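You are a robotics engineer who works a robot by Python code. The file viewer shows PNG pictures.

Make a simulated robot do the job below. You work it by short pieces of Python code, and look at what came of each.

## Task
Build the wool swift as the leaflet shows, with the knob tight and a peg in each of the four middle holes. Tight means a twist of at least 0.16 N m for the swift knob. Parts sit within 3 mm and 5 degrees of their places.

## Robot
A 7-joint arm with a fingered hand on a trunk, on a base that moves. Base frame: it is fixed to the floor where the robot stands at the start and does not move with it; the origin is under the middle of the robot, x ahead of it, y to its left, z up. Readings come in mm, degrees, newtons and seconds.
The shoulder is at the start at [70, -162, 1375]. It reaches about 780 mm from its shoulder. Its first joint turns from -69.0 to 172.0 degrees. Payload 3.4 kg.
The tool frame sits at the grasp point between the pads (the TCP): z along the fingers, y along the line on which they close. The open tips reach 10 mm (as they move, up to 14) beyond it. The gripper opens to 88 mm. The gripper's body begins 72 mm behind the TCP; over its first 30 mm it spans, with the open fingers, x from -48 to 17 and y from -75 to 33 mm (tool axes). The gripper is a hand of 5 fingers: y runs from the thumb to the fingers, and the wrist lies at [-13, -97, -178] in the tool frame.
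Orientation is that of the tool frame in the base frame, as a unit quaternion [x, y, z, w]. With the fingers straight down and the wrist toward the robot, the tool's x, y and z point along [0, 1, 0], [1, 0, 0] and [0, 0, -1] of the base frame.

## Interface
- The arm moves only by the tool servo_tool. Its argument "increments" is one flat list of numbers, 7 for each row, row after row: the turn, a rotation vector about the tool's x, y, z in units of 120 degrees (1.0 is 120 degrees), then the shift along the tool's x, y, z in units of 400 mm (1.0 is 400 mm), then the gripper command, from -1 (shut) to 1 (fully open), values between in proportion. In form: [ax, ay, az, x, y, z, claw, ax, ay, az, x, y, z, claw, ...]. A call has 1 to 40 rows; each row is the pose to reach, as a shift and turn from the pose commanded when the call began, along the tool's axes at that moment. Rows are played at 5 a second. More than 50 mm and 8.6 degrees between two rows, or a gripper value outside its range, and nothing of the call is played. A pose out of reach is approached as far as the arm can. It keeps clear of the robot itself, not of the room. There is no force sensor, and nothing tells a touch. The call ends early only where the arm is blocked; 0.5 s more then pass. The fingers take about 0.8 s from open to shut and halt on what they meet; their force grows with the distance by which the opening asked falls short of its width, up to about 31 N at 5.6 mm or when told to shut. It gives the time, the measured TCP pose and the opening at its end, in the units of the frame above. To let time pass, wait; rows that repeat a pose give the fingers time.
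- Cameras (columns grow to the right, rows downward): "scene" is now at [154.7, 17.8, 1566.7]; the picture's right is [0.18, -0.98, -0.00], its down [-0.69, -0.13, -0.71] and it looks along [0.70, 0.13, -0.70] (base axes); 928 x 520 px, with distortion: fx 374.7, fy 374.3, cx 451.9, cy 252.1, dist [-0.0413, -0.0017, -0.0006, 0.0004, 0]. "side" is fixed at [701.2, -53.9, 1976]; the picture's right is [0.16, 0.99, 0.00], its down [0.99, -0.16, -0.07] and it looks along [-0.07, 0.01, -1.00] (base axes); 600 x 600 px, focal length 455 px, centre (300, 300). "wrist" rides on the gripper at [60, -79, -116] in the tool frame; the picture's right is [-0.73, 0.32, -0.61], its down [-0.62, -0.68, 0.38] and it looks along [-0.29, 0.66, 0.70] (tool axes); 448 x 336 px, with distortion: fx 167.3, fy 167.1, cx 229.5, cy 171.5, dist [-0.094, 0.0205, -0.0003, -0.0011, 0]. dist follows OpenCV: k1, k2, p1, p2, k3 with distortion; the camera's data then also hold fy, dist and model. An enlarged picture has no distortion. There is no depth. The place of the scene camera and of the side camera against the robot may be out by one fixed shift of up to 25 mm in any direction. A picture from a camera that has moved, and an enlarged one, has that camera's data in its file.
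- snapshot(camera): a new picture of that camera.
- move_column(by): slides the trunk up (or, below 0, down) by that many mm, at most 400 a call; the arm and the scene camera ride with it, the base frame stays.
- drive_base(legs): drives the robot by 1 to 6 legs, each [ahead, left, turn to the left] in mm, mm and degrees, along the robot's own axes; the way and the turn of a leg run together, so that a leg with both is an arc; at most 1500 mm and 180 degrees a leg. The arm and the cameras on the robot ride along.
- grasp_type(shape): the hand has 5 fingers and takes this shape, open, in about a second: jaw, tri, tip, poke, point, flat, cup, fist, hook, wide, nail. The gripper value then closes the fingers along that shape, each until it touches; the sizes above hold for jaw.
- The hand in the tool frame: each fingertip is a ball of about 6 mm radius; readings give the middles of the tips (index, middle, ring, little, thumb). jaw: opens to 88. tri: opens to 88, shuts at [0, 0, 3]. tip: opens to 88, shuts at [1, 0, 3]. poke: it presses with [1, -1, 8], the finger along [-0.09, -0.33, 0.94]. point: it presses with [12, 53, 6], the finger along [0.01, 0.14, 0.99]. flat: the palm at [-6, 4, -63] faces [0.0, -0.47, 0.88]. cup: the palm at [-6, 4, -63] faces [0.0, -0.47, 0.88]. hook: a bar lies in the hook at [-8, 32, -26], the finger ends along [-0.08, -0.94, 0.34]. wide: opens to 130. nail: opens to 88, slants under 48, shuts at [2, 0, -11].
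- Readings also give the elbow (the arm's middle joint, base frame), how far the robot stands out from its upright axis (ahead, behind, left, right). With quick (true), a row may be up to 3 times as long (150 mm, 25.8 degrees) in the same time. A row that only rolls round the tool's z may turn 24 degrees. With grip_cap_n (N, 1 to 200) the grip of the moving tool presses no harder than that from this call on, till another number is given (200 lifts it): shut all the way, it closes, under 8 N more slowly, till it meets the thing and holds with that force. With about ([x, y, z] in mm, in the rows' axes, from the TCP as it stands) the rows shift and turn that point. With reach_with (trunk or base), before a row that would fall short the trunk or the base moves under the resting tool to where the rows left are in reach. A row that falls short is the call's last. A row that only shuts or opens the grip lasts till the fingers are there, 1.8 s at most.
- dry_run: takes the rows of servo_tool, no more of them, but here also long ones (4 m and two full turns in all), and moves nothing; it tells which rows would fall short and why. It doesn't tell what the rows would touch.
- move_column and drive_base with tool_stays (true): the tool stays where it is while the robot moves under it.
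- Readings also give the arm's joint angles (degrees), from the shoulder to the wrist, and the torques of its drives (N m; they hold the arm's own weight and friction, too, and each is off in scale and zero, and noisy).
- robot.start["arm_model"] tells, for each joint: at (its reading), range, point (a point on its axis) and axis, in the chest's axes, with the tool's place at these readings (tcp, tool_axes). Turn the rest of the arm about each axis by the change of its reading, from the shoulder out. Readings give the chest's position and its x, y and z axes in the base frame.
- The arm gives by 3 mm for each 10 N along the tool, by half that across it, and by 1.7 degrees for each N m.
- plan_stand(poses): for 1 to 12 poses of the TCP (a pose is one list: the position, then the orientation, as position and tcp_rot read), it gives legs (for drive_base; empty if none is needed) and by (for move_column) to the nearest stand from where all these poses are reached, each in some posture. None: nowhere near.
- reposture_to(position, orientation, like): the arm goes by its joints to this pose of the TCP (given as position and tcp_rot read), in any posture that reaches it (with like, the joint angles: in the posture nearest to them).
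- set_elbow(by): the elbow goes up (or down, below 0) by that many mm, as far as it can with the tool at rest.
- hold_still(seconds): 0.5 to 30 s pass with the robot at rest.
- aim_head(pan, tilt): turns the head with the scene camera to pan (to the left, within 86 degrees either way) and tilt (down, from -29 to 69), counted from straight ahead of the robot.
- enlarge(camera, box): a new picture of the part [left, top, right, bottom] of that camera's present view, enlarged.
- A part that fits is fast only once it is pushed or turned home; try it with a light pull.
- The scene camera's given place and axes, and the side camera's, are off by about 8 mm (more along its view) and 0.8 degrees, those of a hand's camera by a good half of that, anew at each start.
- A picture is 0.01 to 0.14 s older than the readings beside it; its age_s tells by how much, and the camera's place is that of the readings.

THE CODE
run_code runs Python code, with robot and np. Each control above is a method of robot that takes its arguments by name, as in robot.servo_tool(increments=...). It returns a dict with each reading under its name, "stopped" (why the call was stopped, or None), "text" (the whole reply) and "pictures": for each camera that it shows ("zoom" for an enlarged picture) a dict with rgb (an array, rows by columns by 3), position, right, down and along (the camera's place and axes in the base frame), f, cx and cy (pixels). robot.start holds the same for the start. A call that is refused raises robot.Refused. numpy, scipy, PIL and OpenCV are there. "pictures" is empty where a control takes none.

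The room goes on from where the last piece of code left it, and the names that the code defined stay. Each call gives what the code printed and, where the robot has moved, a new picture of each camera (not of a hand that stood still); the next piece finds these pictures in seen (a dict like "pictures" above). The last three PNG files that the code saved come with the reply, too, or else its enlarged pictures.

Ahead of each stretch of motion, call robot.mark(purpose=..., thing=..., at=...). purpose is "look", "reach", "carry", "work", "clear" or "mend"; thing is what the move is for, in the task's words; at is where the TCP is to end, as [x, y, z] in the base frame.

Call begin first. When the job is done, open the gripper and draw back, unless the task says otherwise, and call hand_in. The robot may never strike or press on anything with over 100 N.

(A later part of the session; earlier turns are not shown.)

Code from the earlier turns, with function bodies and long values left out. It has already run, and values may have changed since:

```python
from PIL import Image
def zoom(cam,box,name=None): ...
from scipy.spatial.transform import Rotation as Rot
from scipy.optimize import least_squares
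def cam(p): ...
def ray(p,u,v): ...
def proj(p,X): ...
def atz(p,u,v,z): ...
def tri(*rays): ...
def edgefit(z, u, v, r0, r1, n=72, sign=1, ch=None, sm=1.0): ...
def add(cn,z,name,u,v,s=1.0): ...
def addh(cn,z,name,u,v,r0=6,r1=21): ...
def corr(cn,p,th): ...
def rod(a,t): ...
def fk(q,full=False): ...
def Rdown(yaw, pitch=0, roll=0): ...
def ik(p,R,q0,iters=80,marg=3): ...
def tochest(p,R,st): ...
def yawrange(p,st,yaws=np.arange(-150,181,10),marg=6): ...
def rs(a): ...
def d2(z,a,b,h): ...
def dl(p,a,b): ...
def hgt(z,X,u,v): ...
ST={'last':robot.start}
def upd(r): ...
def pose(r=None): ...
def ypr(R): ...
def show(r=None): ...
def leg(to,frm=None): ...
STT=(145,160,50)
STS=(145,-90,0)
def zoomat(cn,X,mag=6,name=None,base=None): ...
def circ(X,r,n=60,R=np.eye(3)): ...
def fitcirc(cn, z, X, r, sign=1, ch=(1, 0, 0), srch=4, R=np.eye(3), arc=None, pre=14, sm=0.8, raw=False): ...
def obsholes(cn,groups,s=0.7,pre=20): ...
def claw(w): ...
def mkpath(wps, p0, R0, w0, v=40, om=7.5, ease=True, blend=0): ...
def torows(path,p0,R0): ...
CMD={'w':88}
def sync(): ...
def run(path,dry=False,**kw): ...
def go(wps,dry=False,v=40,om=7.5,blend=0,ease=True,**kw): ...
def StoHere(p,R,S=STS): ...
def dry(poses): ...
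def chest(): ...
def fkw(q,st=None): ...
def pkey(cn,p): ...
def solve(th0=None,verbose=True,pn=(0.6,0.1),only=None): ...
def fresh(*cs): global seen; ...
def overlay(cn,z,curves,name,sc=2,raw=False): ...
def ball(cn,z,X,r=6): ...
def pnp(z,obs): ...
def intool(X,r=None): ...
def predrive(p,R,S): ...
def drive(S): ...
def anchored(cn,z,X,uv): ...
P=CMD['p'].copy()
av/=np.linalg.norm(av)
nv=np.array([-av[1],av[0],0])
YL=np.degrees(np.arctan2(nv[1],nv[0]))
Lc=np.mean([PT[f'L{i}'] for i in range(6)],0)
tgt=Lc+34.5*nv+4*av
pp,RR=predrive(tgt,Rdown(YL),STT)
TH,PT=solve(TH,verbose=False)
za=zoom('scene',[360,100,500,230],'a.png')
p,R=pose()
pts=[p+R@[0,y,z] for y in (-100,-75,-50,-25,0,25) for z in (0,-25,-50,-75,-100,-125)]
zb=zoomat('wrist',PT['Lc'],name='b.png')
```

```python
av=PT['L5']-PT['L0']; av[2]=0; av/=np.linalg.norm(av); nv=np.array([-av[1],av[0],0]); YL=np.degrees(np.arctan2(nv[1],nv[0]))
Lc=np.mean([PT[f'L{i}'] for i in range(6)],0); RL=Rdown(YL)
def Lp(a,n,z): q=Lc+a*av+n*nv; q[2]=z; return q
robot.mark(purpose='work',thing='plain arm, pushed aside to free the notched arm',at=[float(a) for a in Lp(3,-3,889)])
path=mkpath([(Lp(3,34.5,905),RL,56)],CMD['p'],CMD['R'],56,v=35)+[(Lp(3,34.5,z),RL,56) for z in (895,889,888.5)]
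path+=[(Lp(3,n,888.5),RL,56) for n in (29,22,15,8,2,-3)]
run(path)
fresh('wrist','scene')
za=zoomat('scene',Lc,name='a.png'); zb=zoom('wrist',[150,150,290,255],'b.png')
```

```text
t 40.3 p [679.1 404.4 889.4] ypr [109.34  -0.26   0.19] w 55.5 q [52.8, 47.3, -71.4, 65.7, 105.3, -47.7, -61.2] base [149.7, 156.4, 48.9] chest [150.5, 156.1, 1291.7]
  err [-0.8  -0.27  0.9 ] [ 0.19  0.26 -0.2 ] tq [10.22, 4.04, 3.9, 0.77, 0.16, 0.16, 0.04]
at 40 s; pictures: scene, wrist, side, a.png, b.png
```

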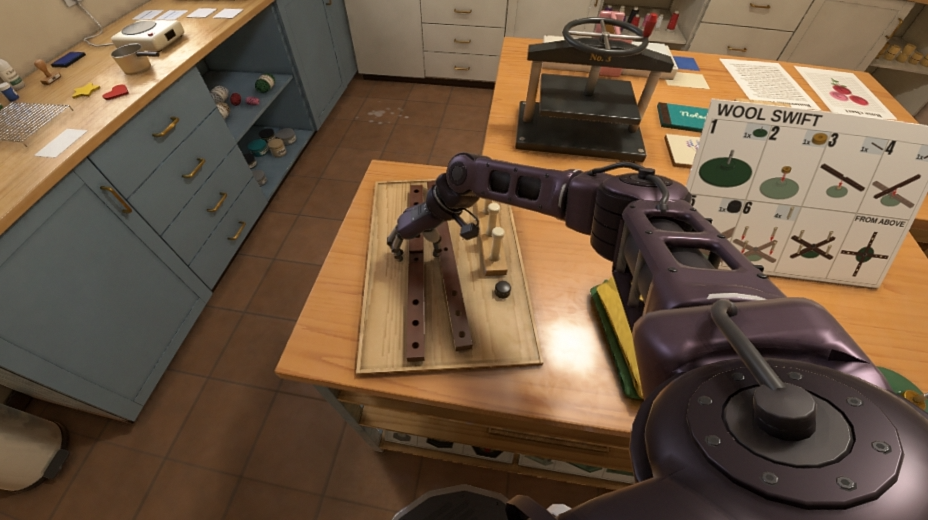

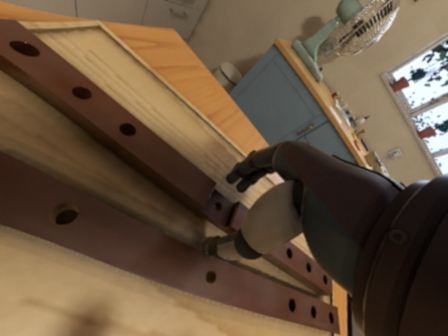

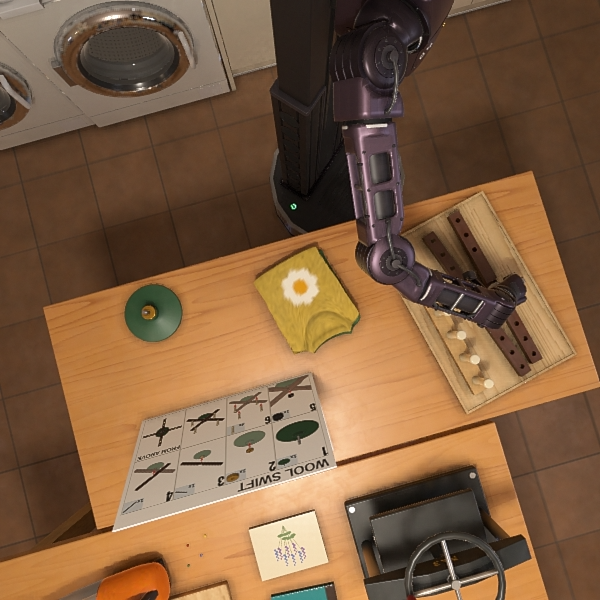

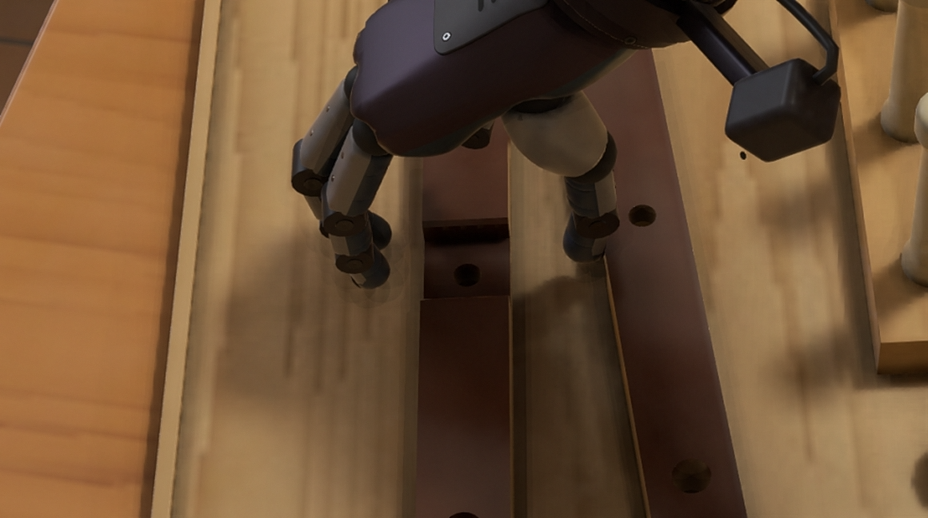

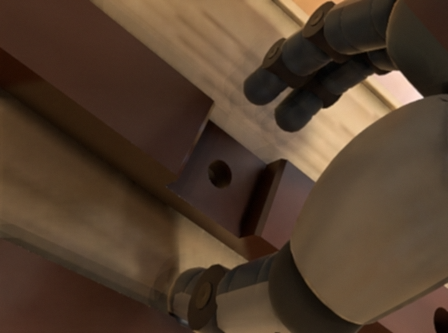

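```python
def findhole(cn,X,r=6,pre=25,mag=6,z=None):
    z=z or zoomat(cn,X,mag=mag); c,d,dr,sd=fitcirc(cn,z,np.array(X,float),r,pre=pre); return z,c,dr,sd
ZT=Lc[2]
for n in ('L0','L1','L2'):
    z,c,dr,sd=findhole('scene',PT[n],pre=10); print(n,atz(corr('scene',z,TH),*c,ZT)-PT[n],dr,sd)
sdc=corr('side',seen['side'],TH)
zz=zoom('side',[410,205,510,305],'a.png'); zz2=zoom('side',[470,300,570,400],'b.png')
X=atz(corr('scene',za,TH),642,215,ZT); X2=atz(corr('scene',za,TH),691,476,ZT); print(X,X2,(X-Lc)@av,(X-Lc)@nv,(X2-Lc)@av,(X2-Lc)@nv)
```

```text
L0 [-0.26  0.25 -0.04] -0.2696432271082168 0.16475222890838173
L1 [-0.26  0.29  0.02] -0.29838875692362704 0.18865987288167257
L2 [-0.11  0.37  0.02] -0.3462498513489045 0.18193910224114845
[708.64 357.54 887.96] [618.1  314.47 887.96] 14.328685109947518 -57.02756408302882 -85.40374655178786 -67.34044628953731
at 40 s; pictures: a.png, b.png
```

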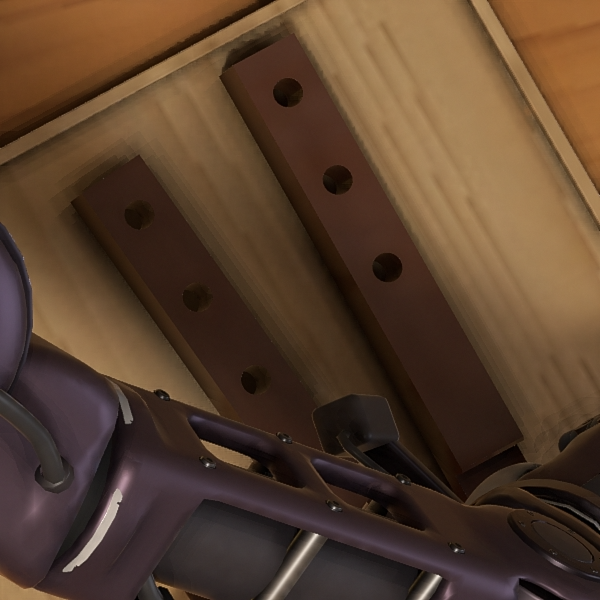

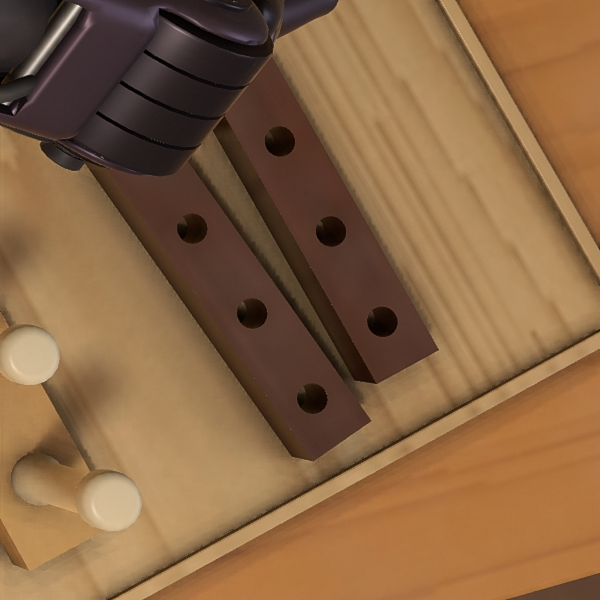

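```python
robot.mark(purpose='reach',thing='notched arm',at=[float(a) for a in Lp(27,0,881.5)])
G=Lp(27.5,0,881)
run([(Lp(11,0,886.5),RL,52),(Lp(21,1,883),RL,50),(Lp(27.5,0.5,881),RL,50),(G,RL,38),(G,RL,0),(G,RL,0)],grip_cap_n=26)
print(ST['last']['fingertips'])
fresh('wrist','scene')
za=zoomat('scene',Lc,name='a.png'); zb=zoom('wrist',[150,150,290,255],'b.png')
```

```text
t 43.7 p [700.8 416.6 880.7] ypr [109.    -0.36   0.06] w 21.8 q [53.9, 41.4, -69.0, 52.9, 107.9, -51.7, -69.3] base [149.7, 156.4, 48.9] chest [150.7, 156.1, 1291.7]
  err [-1.18  0.91 -0.3 ] [ 0.32  0.17 -0.54] tq [11.86, 3.16, 3.65, 1.63, 0.39, 0.3, 0.05]
[[7.2, 17.7, 3.1], [-8.8, 17.6, 3.8], [-21.2, -6.1, -51.7], [-30.1, -6.8, -55.9], [-0.3, -17.5, 1.9]]
at 44 s; pictures: scene, wrist, side, a.png, b.png
```

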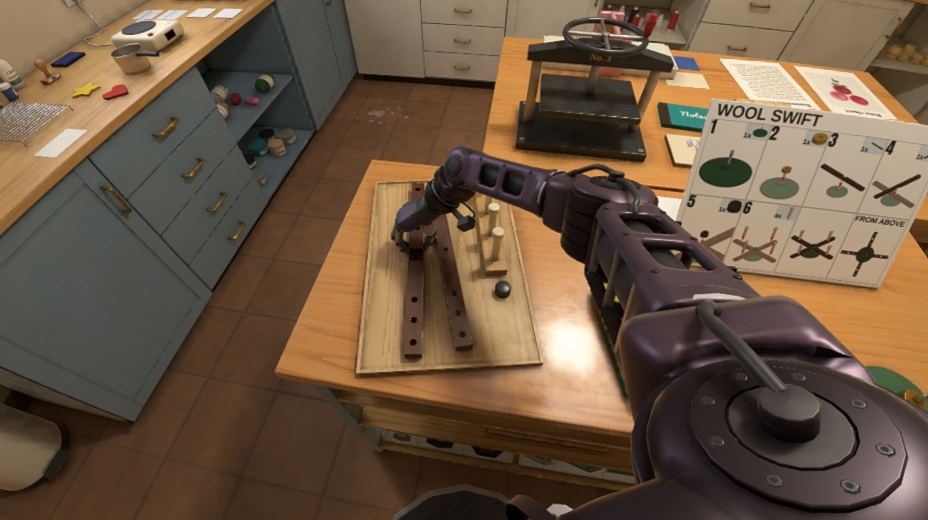

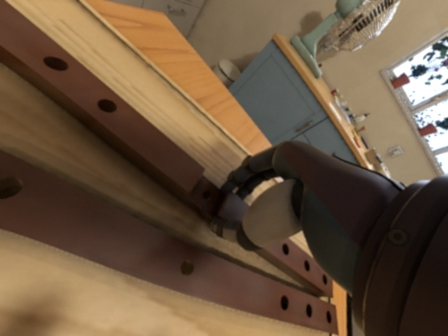

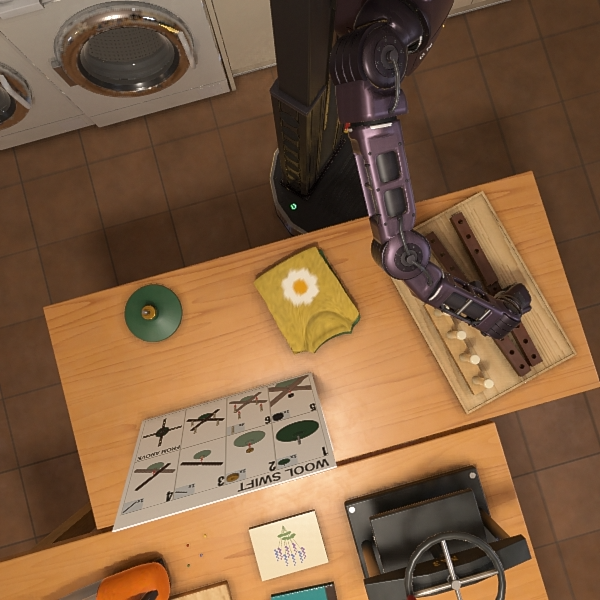

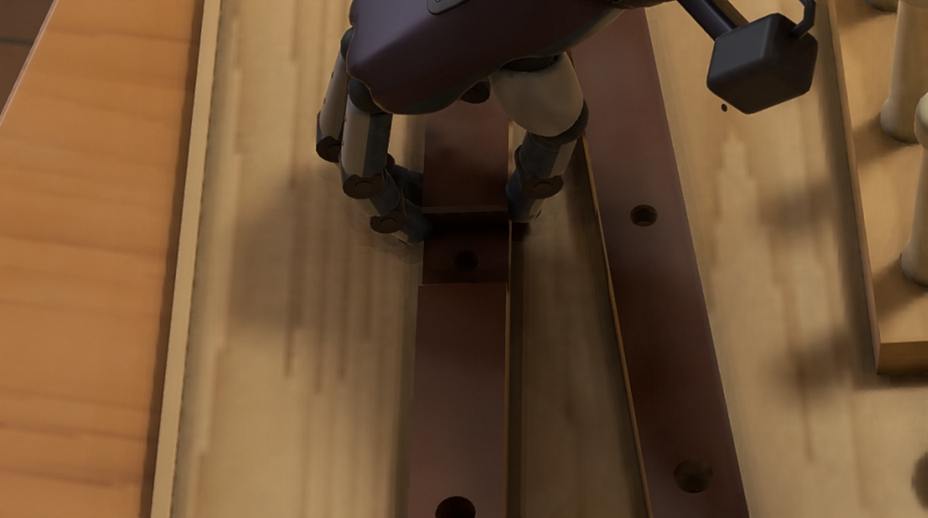

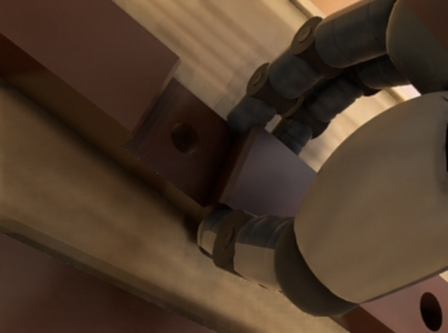

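```python
HX=dict(zip('012c345',(-180,-140,-100,0,100,140,180)))
def barpts(x,kind):
    # x: centre (top face) xyz, yaw, pitch, roll in degrees
    R=Rot.from_euler('ZYX',x[3:6],degrees=True).as_matrix()
    return {k:x[:3]+R@[v,0,-9 if (k=='c' and kind=='L') else 0] for k,v in HX.items()},R
def barobs(cn,x,kind,keys,pre=20,mag=6,zs=None,verbose=True):
    P,R=barpts(x,kind); out=[]
    for k in keys:
        z=zs or zoomat(cn,P[k],mag=mag); H,W=z['rgb'].shape[:2]
        u,v=proj(corr(cn,z,TH),P[k])[0]
        if not(20<u<W-20 and 20<v<H-20): print(cn,k,'out'); continue
        zz=dict(z); zz['rgb']=np.log(z['rgb'].astype(float)+6)*45
        c,d,dr,sd=fitcirc(cn,zz,P[k],4.5 if k=='c' else 5.9,R=R,pre=pre)
        if verbose: print(cn,k,d,round(dr,1),round(sd,2))
        if sd<0.55: out.append((cn,z,k,c))
    return out
def barfit(obs,x0,kind,camf=None):
    cs=[(camf or corr)(o[0],o[1],TH) for o in obs]
    def f(x):
        P,R=barpts(x,kind); r=[]
        for c,o in zip(cs,obs):
            r.append((proj(c,P[o[2]])[0]-o[3])*((P[o[2]]-c['position'])@c['along'])/c['f'])
        return np.r_[np.concatenate(r),(x[5]-x0[5])/3]
    s=least_squares(f,x0,loss='soft_l1',f_scale=0.5); print('bar',s.x,'res',np.round(s.fun,1)); return s.x
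xL0=np.r_[Lc,YL-90,0,0]
x=xL0+np.r_[av*5,0,0,0]
ob=barobs('scene',x,'L','012c',pre=25)+barobs('wrist',x,'L','12c45',pre=35)+barobs('side',x,'L','0145',pre=25)
xL=barfit(ob,x,'L'); print(xL-xL0, intool(barpts(xL,'L')[0]['c']))
```

```text
scene 0 [-14.48  -1.22] -0.2 0.19
scene 1 [-11.44  -1.32] -0.2 0.18
scene 2 [-8.89 -1.63] -0.4 0.18
scene c [-2.32 -1.41] -0.6 0.63
wrist 1 [32.53 -7.66] -1.6 0.47
wrist 2 [18.22 -8.97] -1.0 0.23
wrist c [ 3.75 -2.7 ] -0.1 0.42
wrist 4 [ 1.79 10.71] -0.3 0.2
wrist 5 [ 2.65 14.15] -0.4 0.21
side 0 [ 8.7 -2.8] -0.2 0.18
side 1 [ 7.1  -1.81] -0.2 0.19
side 4 [-4.17  4.  ] -0.2 0.19
side 5 [-5.77  4.76] -0.2 0.18
bar [681.   408.77 888.25  18.48   0.05   0.1 ] res [ 0.1 -0.1  0.2 -0.1  0.3  0.  -0.1  0.2  0.   0.3  0.1  0.2  0.   0.1 -0.   0.1  0.2 -0.4  0.2 -0.4  0.1 -0.2  0.1 -0.2  0. ]
[ 4.93  2.27  0.29 -1.06  0.05  0.1 ] [21.28 -0.95  1.46]
at 44 s; pictures: 167_zoom.png, 168_zoom.png, 169_zoom.png
```

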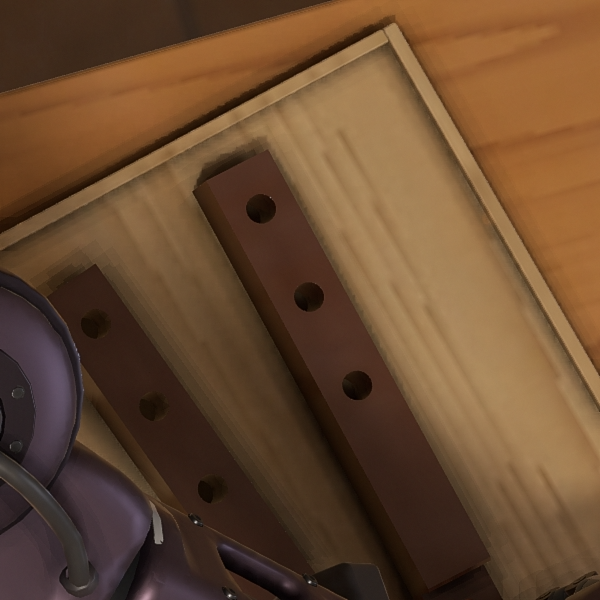

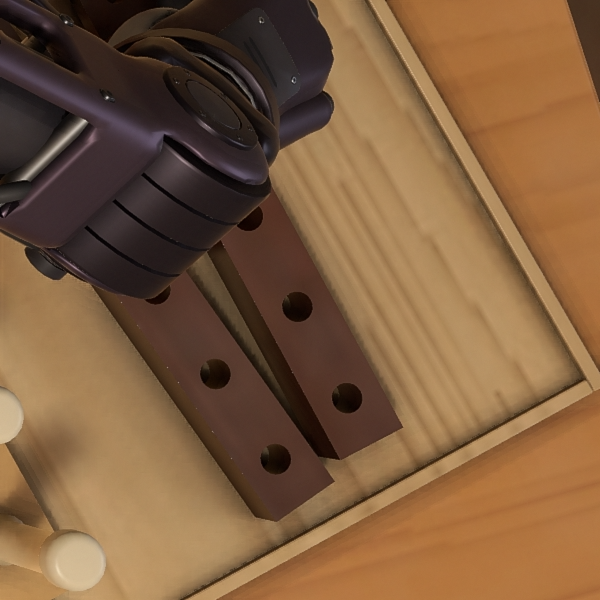

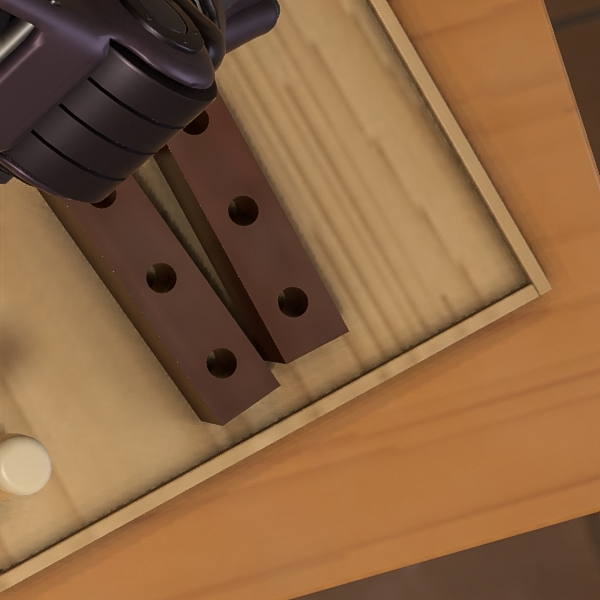

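```python
robot.mark(purpose='carry',thing='notched arm',at=[620,-430,915])
def barT(x):
    p,R=pose(); Rb=Rot.from_euler('ZYX',x[3:6],degrees=True).as_matrix(); return (x[:3]-p)@R, R.T@Rb
def barW(h,p=None,R=None):
    if p is None: p,R=pose()
    return np.r_[p+R@h[0],Rot.from_matrix(R@h[1]).as_euler('ZYX',degrees=True)]
hL=barT(xL)
P=CMD['p'].copy()
run([(P+[0,0,z],RL,0) for z in (6,18,36,50)])
fresh('wrist','scene','side')
x=barW(hL)
ob=barobs('scene',x,'L','012',pre=25)+barobs('wrist',x,'L','12c45',pre=30)+barobs('side',x,'L','0145',pre=25)
xL=barfit(ob,x,'L'); print(xL-x, intool(barpts(xL,'L')[0]['c']))
zb=zoom('wrist',[150,150,290,255],'b.png')
```

```text
t 44.9 p [703.1 414.6 932.6] ypr [109.    -0.34  -0.06] w 21.6 q [57.7, 46.9, -69.1, 62.9, 105.0, -54.4, -60.6] base [149.7, 156.4, 48.9] chest [150.7, 155.9, 1291.7]
  err [ 1.12 -1.09  1.6 ] [ 0.34  0.06 -0.54] tq [11.5, 2.9, 4.66, 1.17, 0.58, 0.23, 0.0]
scene 0 [ 8.32 22.18] -0.7 0.23
scene 1 [ 6.27 20.49] -0.0 0.22
scene 2 [ 4.4  17.29] -0.0 0.21
wrist 1 [-10.92   1.69] 0.2 1.16
wrist 2 [-30.12 -30.09] -0.6 0.99
wrist c [10.99 -2.32] 0.3 0.85
wrist 4 [25.36 -3.62] 0.2 0.59
wrist 5 [29.92 25.  ] 0.1 1.22
side 0 [-14.91   9.41] -0.6 0.38
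side 1 [-13.03   6.76] -0.4 0.23
side 4 [ 8.69 -1.33] -0.5 0.22
side 5 [12.85 -0.67] -0.5 0.32
bar [683.02 406.48 937.73  18.73  -3.56   0.08] res [ 0.   0.2  0.1 -0.   0.1 -0.1  0.1  0.1  0.2  0.  -0.  -0.  -0.  -0.1  0. ]
[-0.26 -0.28 -2.38  0.25 -3.5   0.  ] [21.07 -1.15  3.82]
at 45 s; pictures: scene, wrist, side, b.png
```

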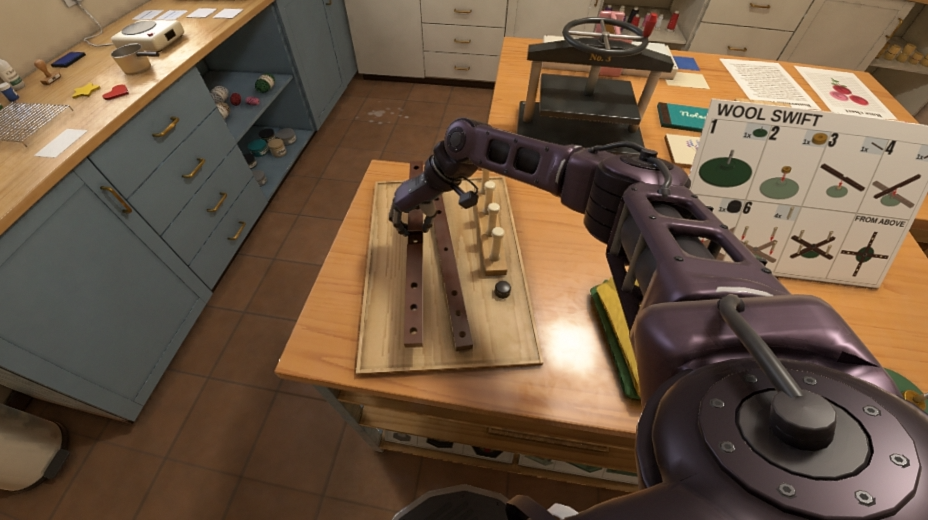

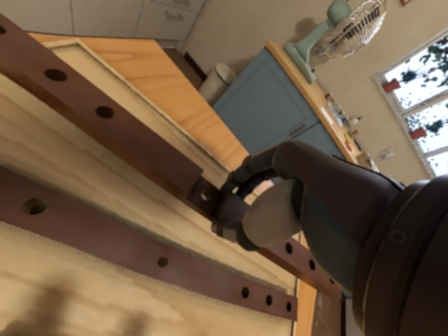

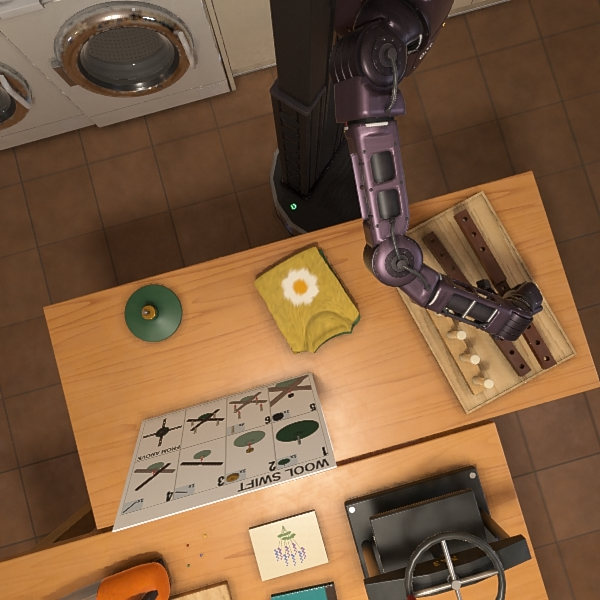

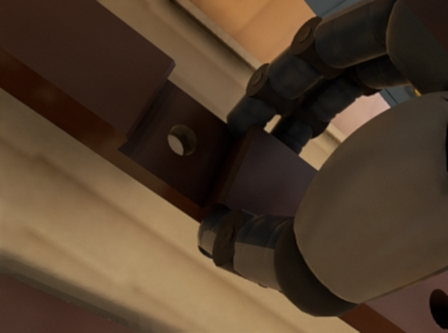

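```python
hL=barT(xL)
def lfclear(X):
    # distance from points to the leaflet's face (a rectangle)
    a,b,c=PT['lfBL'],PT['lfBR'],PT['lfTL']; u=b-a; v=c-a
    s=np.clip((X-a)@u/(u@u),0,1); t=np.clip((X-a)@v/(v@v),0,1)
    return np.linalg.norm(X-(a+s[:,None]*u+t[:,None]*v),axis=1).min()
def pegclear(X,pegs=range(4)):
    return min([np.hypot(np.maximum(0,np.linalg.norm(X[:,:2]-PT[f'peg{i}'][:2],axis=1)-12),np.maximum(0,X[:,2]-PT[f'peg{i}'][2])).min() for i in pegs] or [999])
def barcloud(h,p,R):
    B=np.array([[a,b,c] for a in np.linspace(-200,200,41) for b in (-14,14) for c in (0,-18)])
    return (B@h[1].T+h[0])@R.T+p
def sweep(p,R,S,cloud):
    x,y,h=ST['last']['robot x, y, heading']; a,b,th=leg(S); out=[]
    X=cloud(p,R); Xr=Rot.from_euler('z',-h,degrees=True).apply(X-[x,y,0])
    for s in np.linspace(0.001,1,30):
        t=np.radians(th*s); V=np.array([[np.sin(t),-(1-np.cos(t))],[1-np.cos(t),np.sin(t)]])/t
        o=Rot.from_euler('z',h,degrees=True).apply([*(V@[a*s,b*s]),0])+[x,y,0]
        Y=Rot.from_euler('z',h+th*s,degrees=True).apply(Xr)+o; out.append((lfclear(Y),pegclear(Y)))
    return np.min(out,0),'nearest to axis',np.linalg.norm(Xr[:,:2],axis=1).min().round()
AX=PT['hub'].copy(); AX[:2]=(PT['hub'][:2]+PT['axle'][:2])/2
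def handfor(h,c,yaw):
    Rb=Rot.from_euler('z',yaw,degrees=True).as_matrix(); R=Rb@h[1].T; return np.array(c)-R@h[0],R
pS,RS=handfor(hL,[AX[0],AX[1],1015],-120); print(pS,ypr(RS))
pp,RR=predrive(pS,RS,STS); print(pp,ypr(RR),sweep(pp,RR,STS,lambda p,R:barcloud(hL,p,R)))
sync(); 
pathL=mkpath([(CMD['p']+[0,0,80],CMD['R'],0),(pp,RR,0)],CMD['p'],CMD['R'],0,v=30,om=6.5,blend=0.5)
print(np.array([(lfclear(barcloud(hL,p,R)),pegclear(barcloud(hL,p,R))) for p,R,w in pathL]).T)
r=run(pathL,dry=True)
```

```text
[ 604.98 -431.51 1008.54] [-29.75  -0.28   3.5 ]
[ 709.43  278.52 1008.54] [19.15 -0.28  3.5 ] (array([93.68, 34.76]), 'nearest to axis', np.float64(554.0))
[[469.09 472.52 475.16 467.11 447.25 419.17 390.34 362.08 334.7  308.53 283.69 260.74 240.27 222.82 208.94 199.11 190.35 186.77]
 [118.91 119.57 124.41 109.27  85.31  63.08  47.74  44.65  41.54  40.3   38.57  38.07  37.39  36.13  35.62  35.24  34.95  34.76]]
18 rows: every row is in reach
fingertips at the last pose, as now bent (base frame): [[724.0, 293.0, 1005.0], [729.0, 279.0, 1004.0], [713.0, 255.0, 1061.0], [716.0, 245.0, 1065.0], [693.0, 274.0, 1006.0]]
at 45 s; pictures: scene, wrist, side
```

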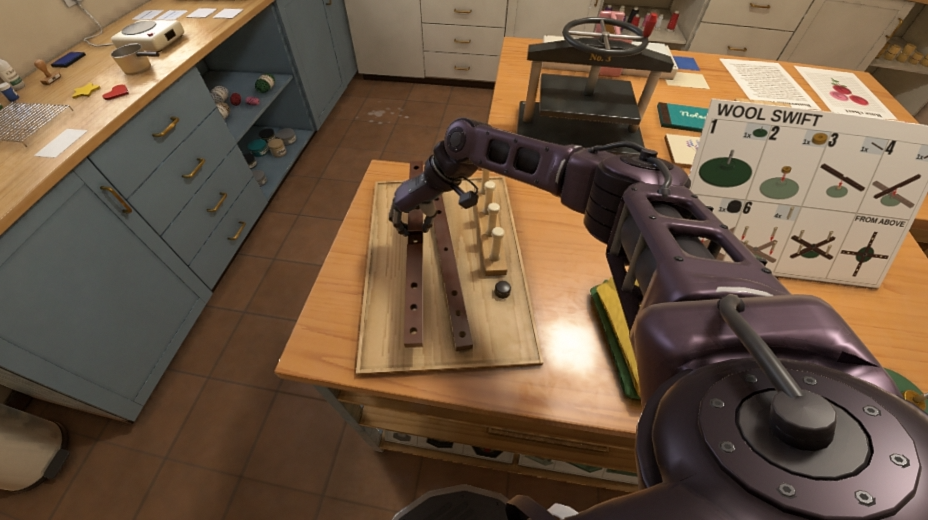

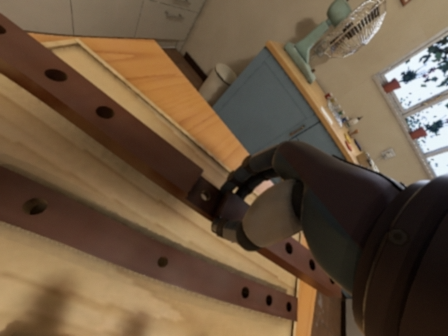

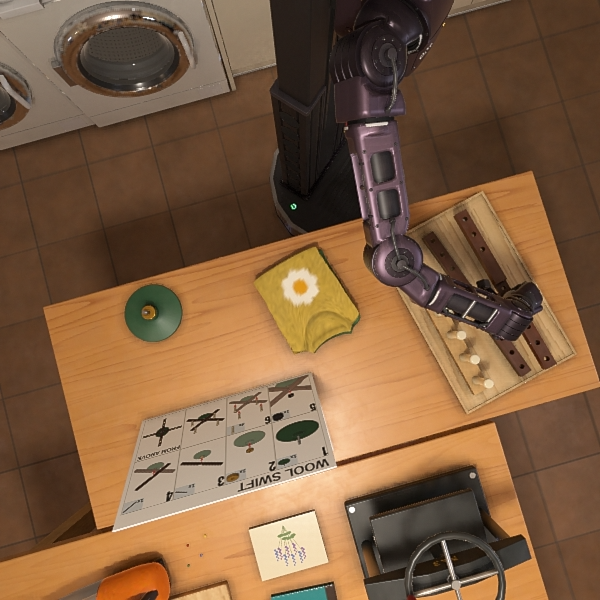

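```python
pp[2]+=15
zb0=zoom('wrist',[20,50,130,130])
pathL=mkpath([(CMD['p']+[0,0,85],CMD['R'],0),(pp,RR,0)],CMD['p'],CMD['R'],0,v=30,om=6.5,blend=0.5)
run(pathL,grip_cap_n=31)
fresh('wrist','scene','side')
x=barW(hL)
ob=barobs('scene',x,'L','012',pre=30)+barobs('side',x,'L','01245',pre=30)
zb1_=zoom('wrist',[20,50,130,130])
Image.fromarray(np.hstack([zb0['rgb'],zb1_['rgb']])).save('b.png')
if len(ob)>=4: xL=barfit(ob,x,'L'); print(xL-x)
```

```text
t 49.0 p [ 710.3  278.8 1021.6] ypr [19.3  -0.25  3.41] w 19.0 q [57.9, 77.5, -72.9, 118.7, 40.3, -68.3, 81.8] base [149.7, 156.4, 48.9] chest [151.9, 155.1, 1290.2]
  err [ 0.87  0.28 -1.94] [-0.09 -0.01  0.15] tq [6.54, 4.37, 4.96, 1.1, -0.64, 0.21, 0.06]
scene 0 [20.04 33.16] -1.9 0.96
scene 1 [ 7.73 28.49] -1.5 0.44
scene 2 [ 4.17 18.26] -1.2 0.57
side 0 [-25.67   2.34] -0.9 0.37
side 1 [-18.72   3.3 ] -0.8 0.22
side 2 [-12.06   4.38] -0.6 0.24
side 4 [-6.61 -8.48] -0.1 0.89
side 5 [-3.08 -5.56] -0.4 1.09
bar [ 705.27  298.98 1027.25  -69.38   -4.     -0.02] res [ 0.3  0.1  0.1  0.   0.1 -0.   0.1 -0.   0. ]
[ 3.07  0.47 -0.78  1.57 -3.91  0.  ]
at 49 s; pictures: scene, wrist, side, b.png
```

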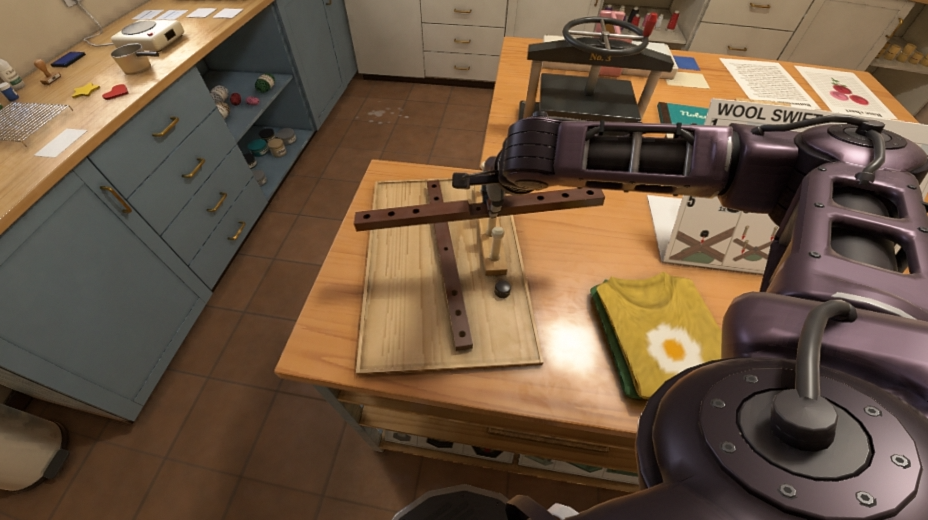

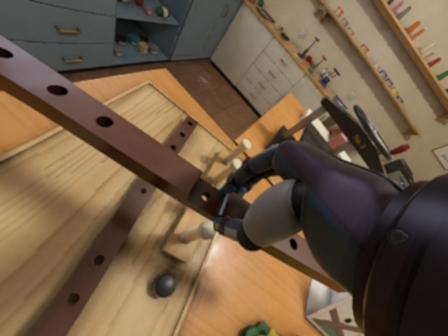

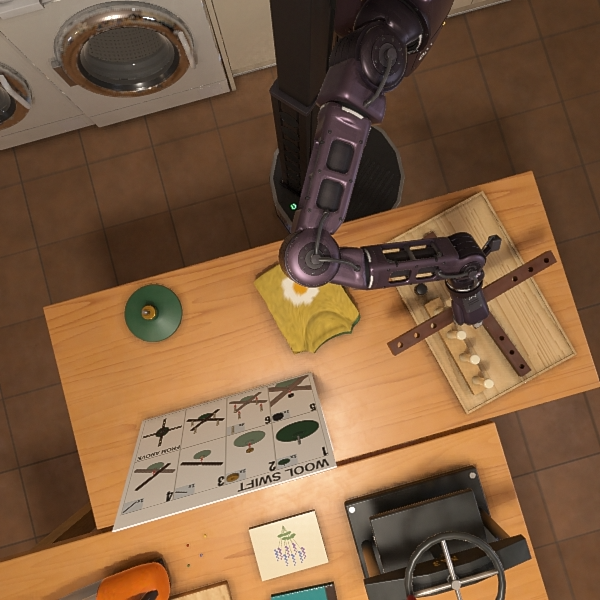

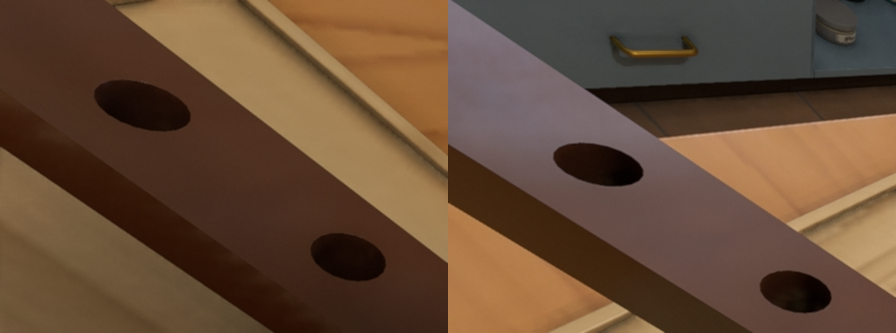

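```python
print(ST['last']['fingertips'])
zb=zoom('wrist',[180,165,270,250]); Image.fromarray(zb['rgb']).resize((896,672),Image.BICUBIC).save('b.png')
za=zoomat('scene',xL[:3],name='a.png'); zc=zoomat('side',xL[:3],name='c.png')
```

```text
[[7.3, 15.0, 2.8], [-4.9, 19.0, 2.7], [-21.0, -3.1, -55.2], [-31.4, -5.5, -58.6], [-1.3, -15.3, 2.5]]
at 49 s; pictures: b.png, a.png, c.png
```

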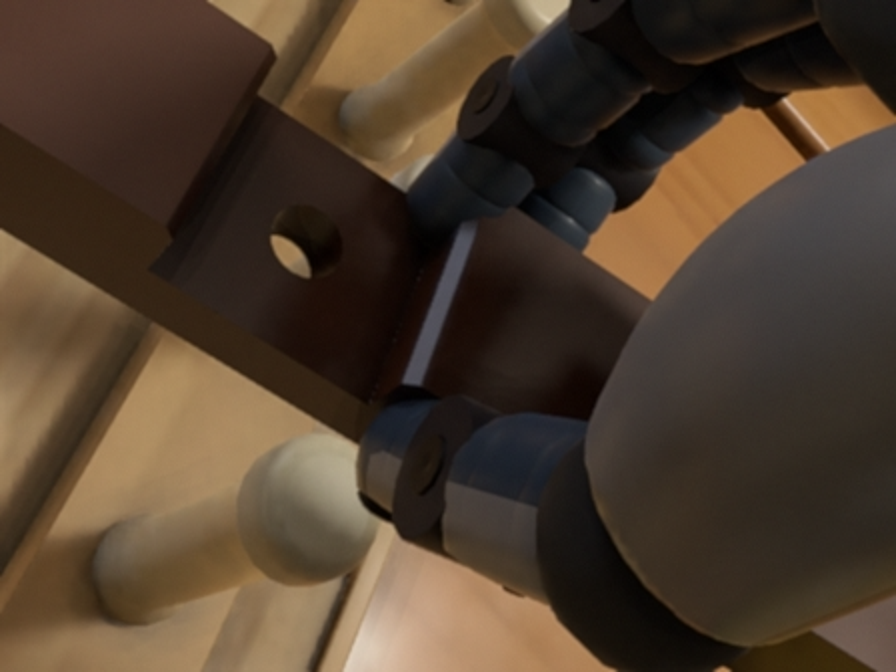

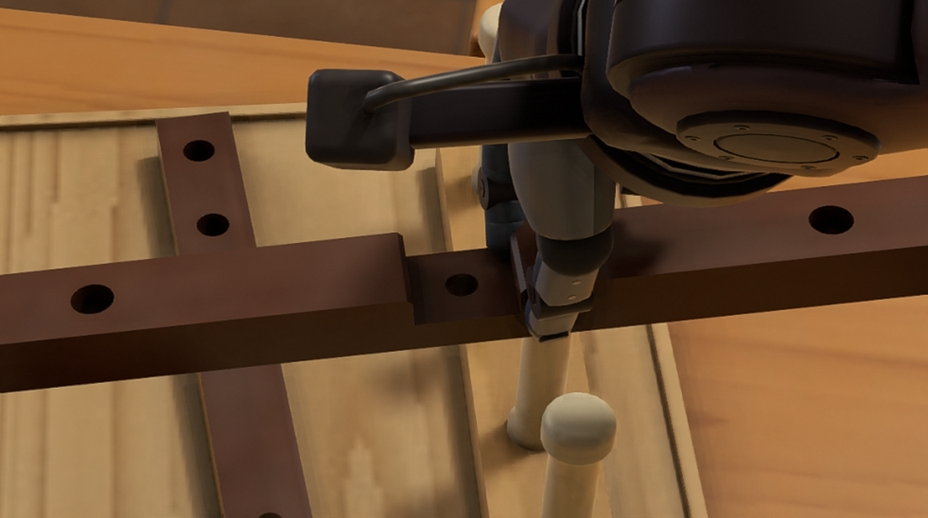

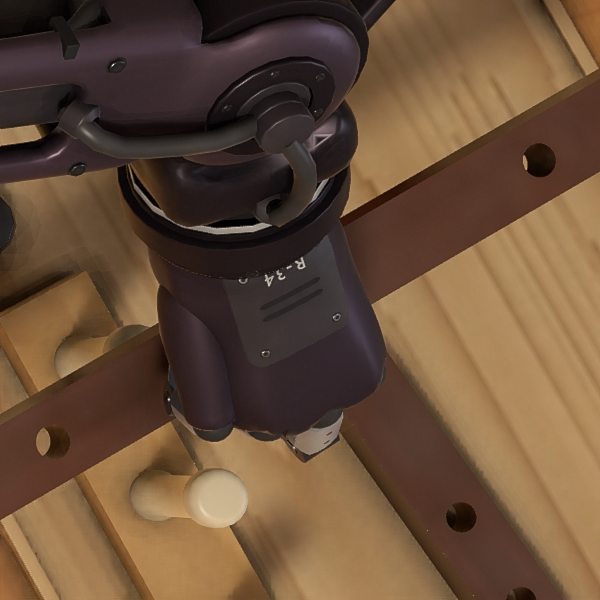

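```python
hL=barT(xL)
drive(STS)
fresh('wrist','scene','side')
x=barW(hL); print(x)
zb2_=zoom('wrist',[20,50,130,130])
Image.fromarray(np.hstack([zb1_['rgb'],zb2_['rgb']])).save('b.png')
za=zoom('scene',[380,130,580,300],'a.png')
print(ST['last']['fingertips'])
```

```text
t 52.0 p [ 602.8 -430.3 1023.5] ypr [-29.69  -0.27   3.43] w 19.0 q [57.9, 77.5, -72.9, 118.7, 40.4, -68.3, 81.6] base [141.4, -85.7, -0.6] chest [144.9, -89.6, 1290.5]
[ 614.72 -413.26 1029.16 -118.37   -3.99   -0.01]
[[6.9, 16.7, 3.2], [-8.1, 17.5, 2.5], [-21.0, -3.1, -55.2], [-31.4, -5.5, -58.6], [1.0, -15.1, 2.6]]
at 52 s; pictures: scene, wrist, side, b.png, a.png
```

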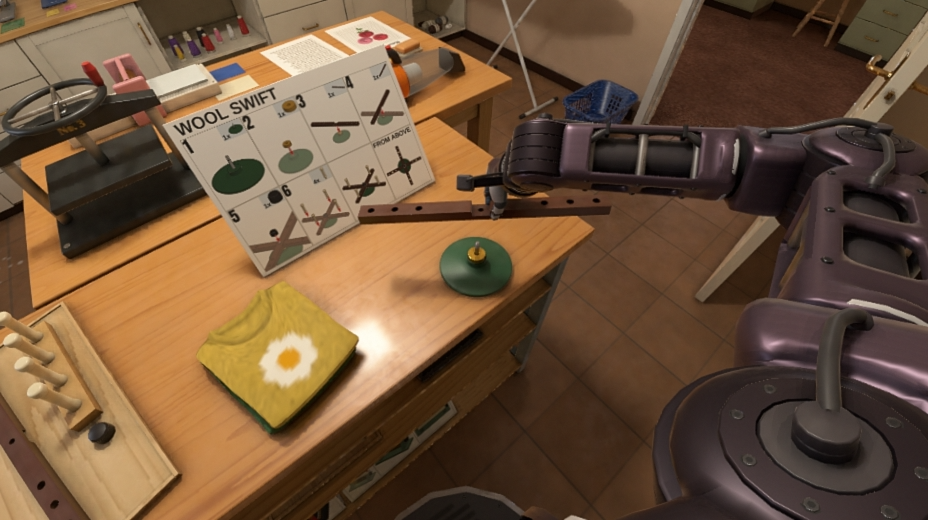

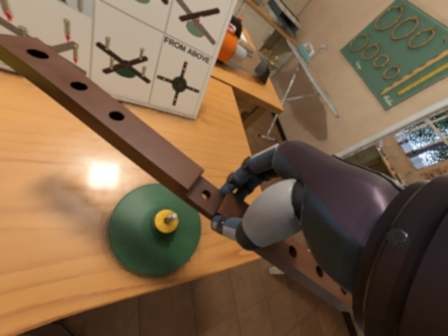

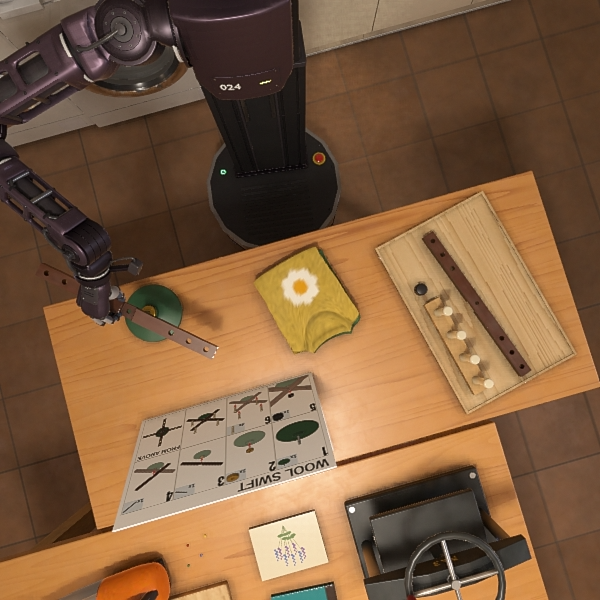

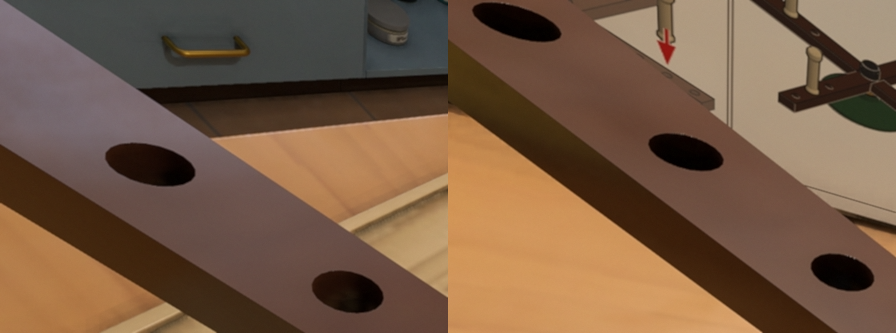

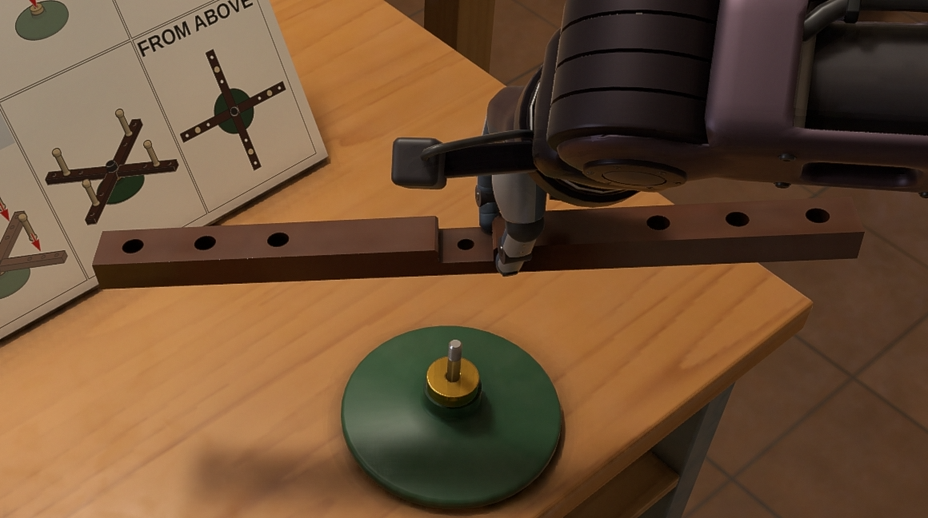

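```python
ob=[('scene',za,k,np.array(uv,float)) for k,uv in zip('012c345',[(133,246),(205,243),(278,240),(465.5,244.5),(658,222.5),(737,219),(817,215.5)])]
ob+=[('wrist',zb2_,k,np.array(uv,float)) for k,uv in zip('012',[(69,22),(238,152),(394,272)])]
x=barfit(ob,x,'L')
ob=barobs('scene',x,'L','012c345',pre=10)+barobs('wrist',x,'L','12c',pre=12)+barobs('side',x,'L','012',pre=12)
xL=barfit(ob,x,'L'); print(intool(barpts(xL,'L')[0]['c']))
zw=zoomat('wrist',PT['axle'],name='b.png'); zs=zoomat('scene',PT['axle'],name='a.png')
print(proj(corr('wrist',zw,TH),PT['axle']),proj(corr('scene',zs,TH),PT['axle']))
zc=zoom('wrist',[180,165,270,250]); Image.fromarray(zc['rgb']).resize((896,672),Image.BICUBIC).save('c.png')
```

```text
bar [ 615.98 -414.26 1027.31 -124.63   -5.22   -0.4 ] res [-0.2  0.2 -0.1  0.1 -0.1 -0.1 -0.1 -0.5 -0.   0.1  0.   0.1  0.2  0.  -0.1  0.1  0.1  0.   0.4  0.1 -0.1]
scene 0 [ 0.65 -0.28] -1.1 0.46
scene 1 [ 0.46 -0.54] -1.2 0.41
scene 2 [ 0.38 -0.15] -1.1 0.45
scene c [0.58 2.22] -0.9 0.38
scene 3 [ 0.87 -0.15] -1.1 0.48
scene 4 [0.86 0.01] -1.2 0.53
scene 5 [1.   0.28] -1.1 0.39
wrist 1 [2.66 0.71] -2.4 0.6
wrist 2 [-0.55 -0.31] -2.0 0.64
wrist c [-8.74  4.26] 1.4 0.36
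side 0 [0.39 0.02] 2.0 0.37
side 1 [1.09 0.52] 2.1 0.44
side 2 [-1.59  1.8 ] -0.3 0.37
bar [ 615.78 -414.11 1027.43 -124.81   -5.38   -1.53] res [-0.   0.1 -0.   0.2 -0.1  0.1 -0.1 -0.4 -0.1  0.2 -0.   0.1  0.   0.1  1.2 -0.4 -0.2  0.2 -0.4 -0.   0.6 -0.6 -0.4]
[19.34  2.91  6.21]
[[229.77 159.04]] [[462.86 258.69]]
at 52 s; pictures: b.png, a.png, c.png
```

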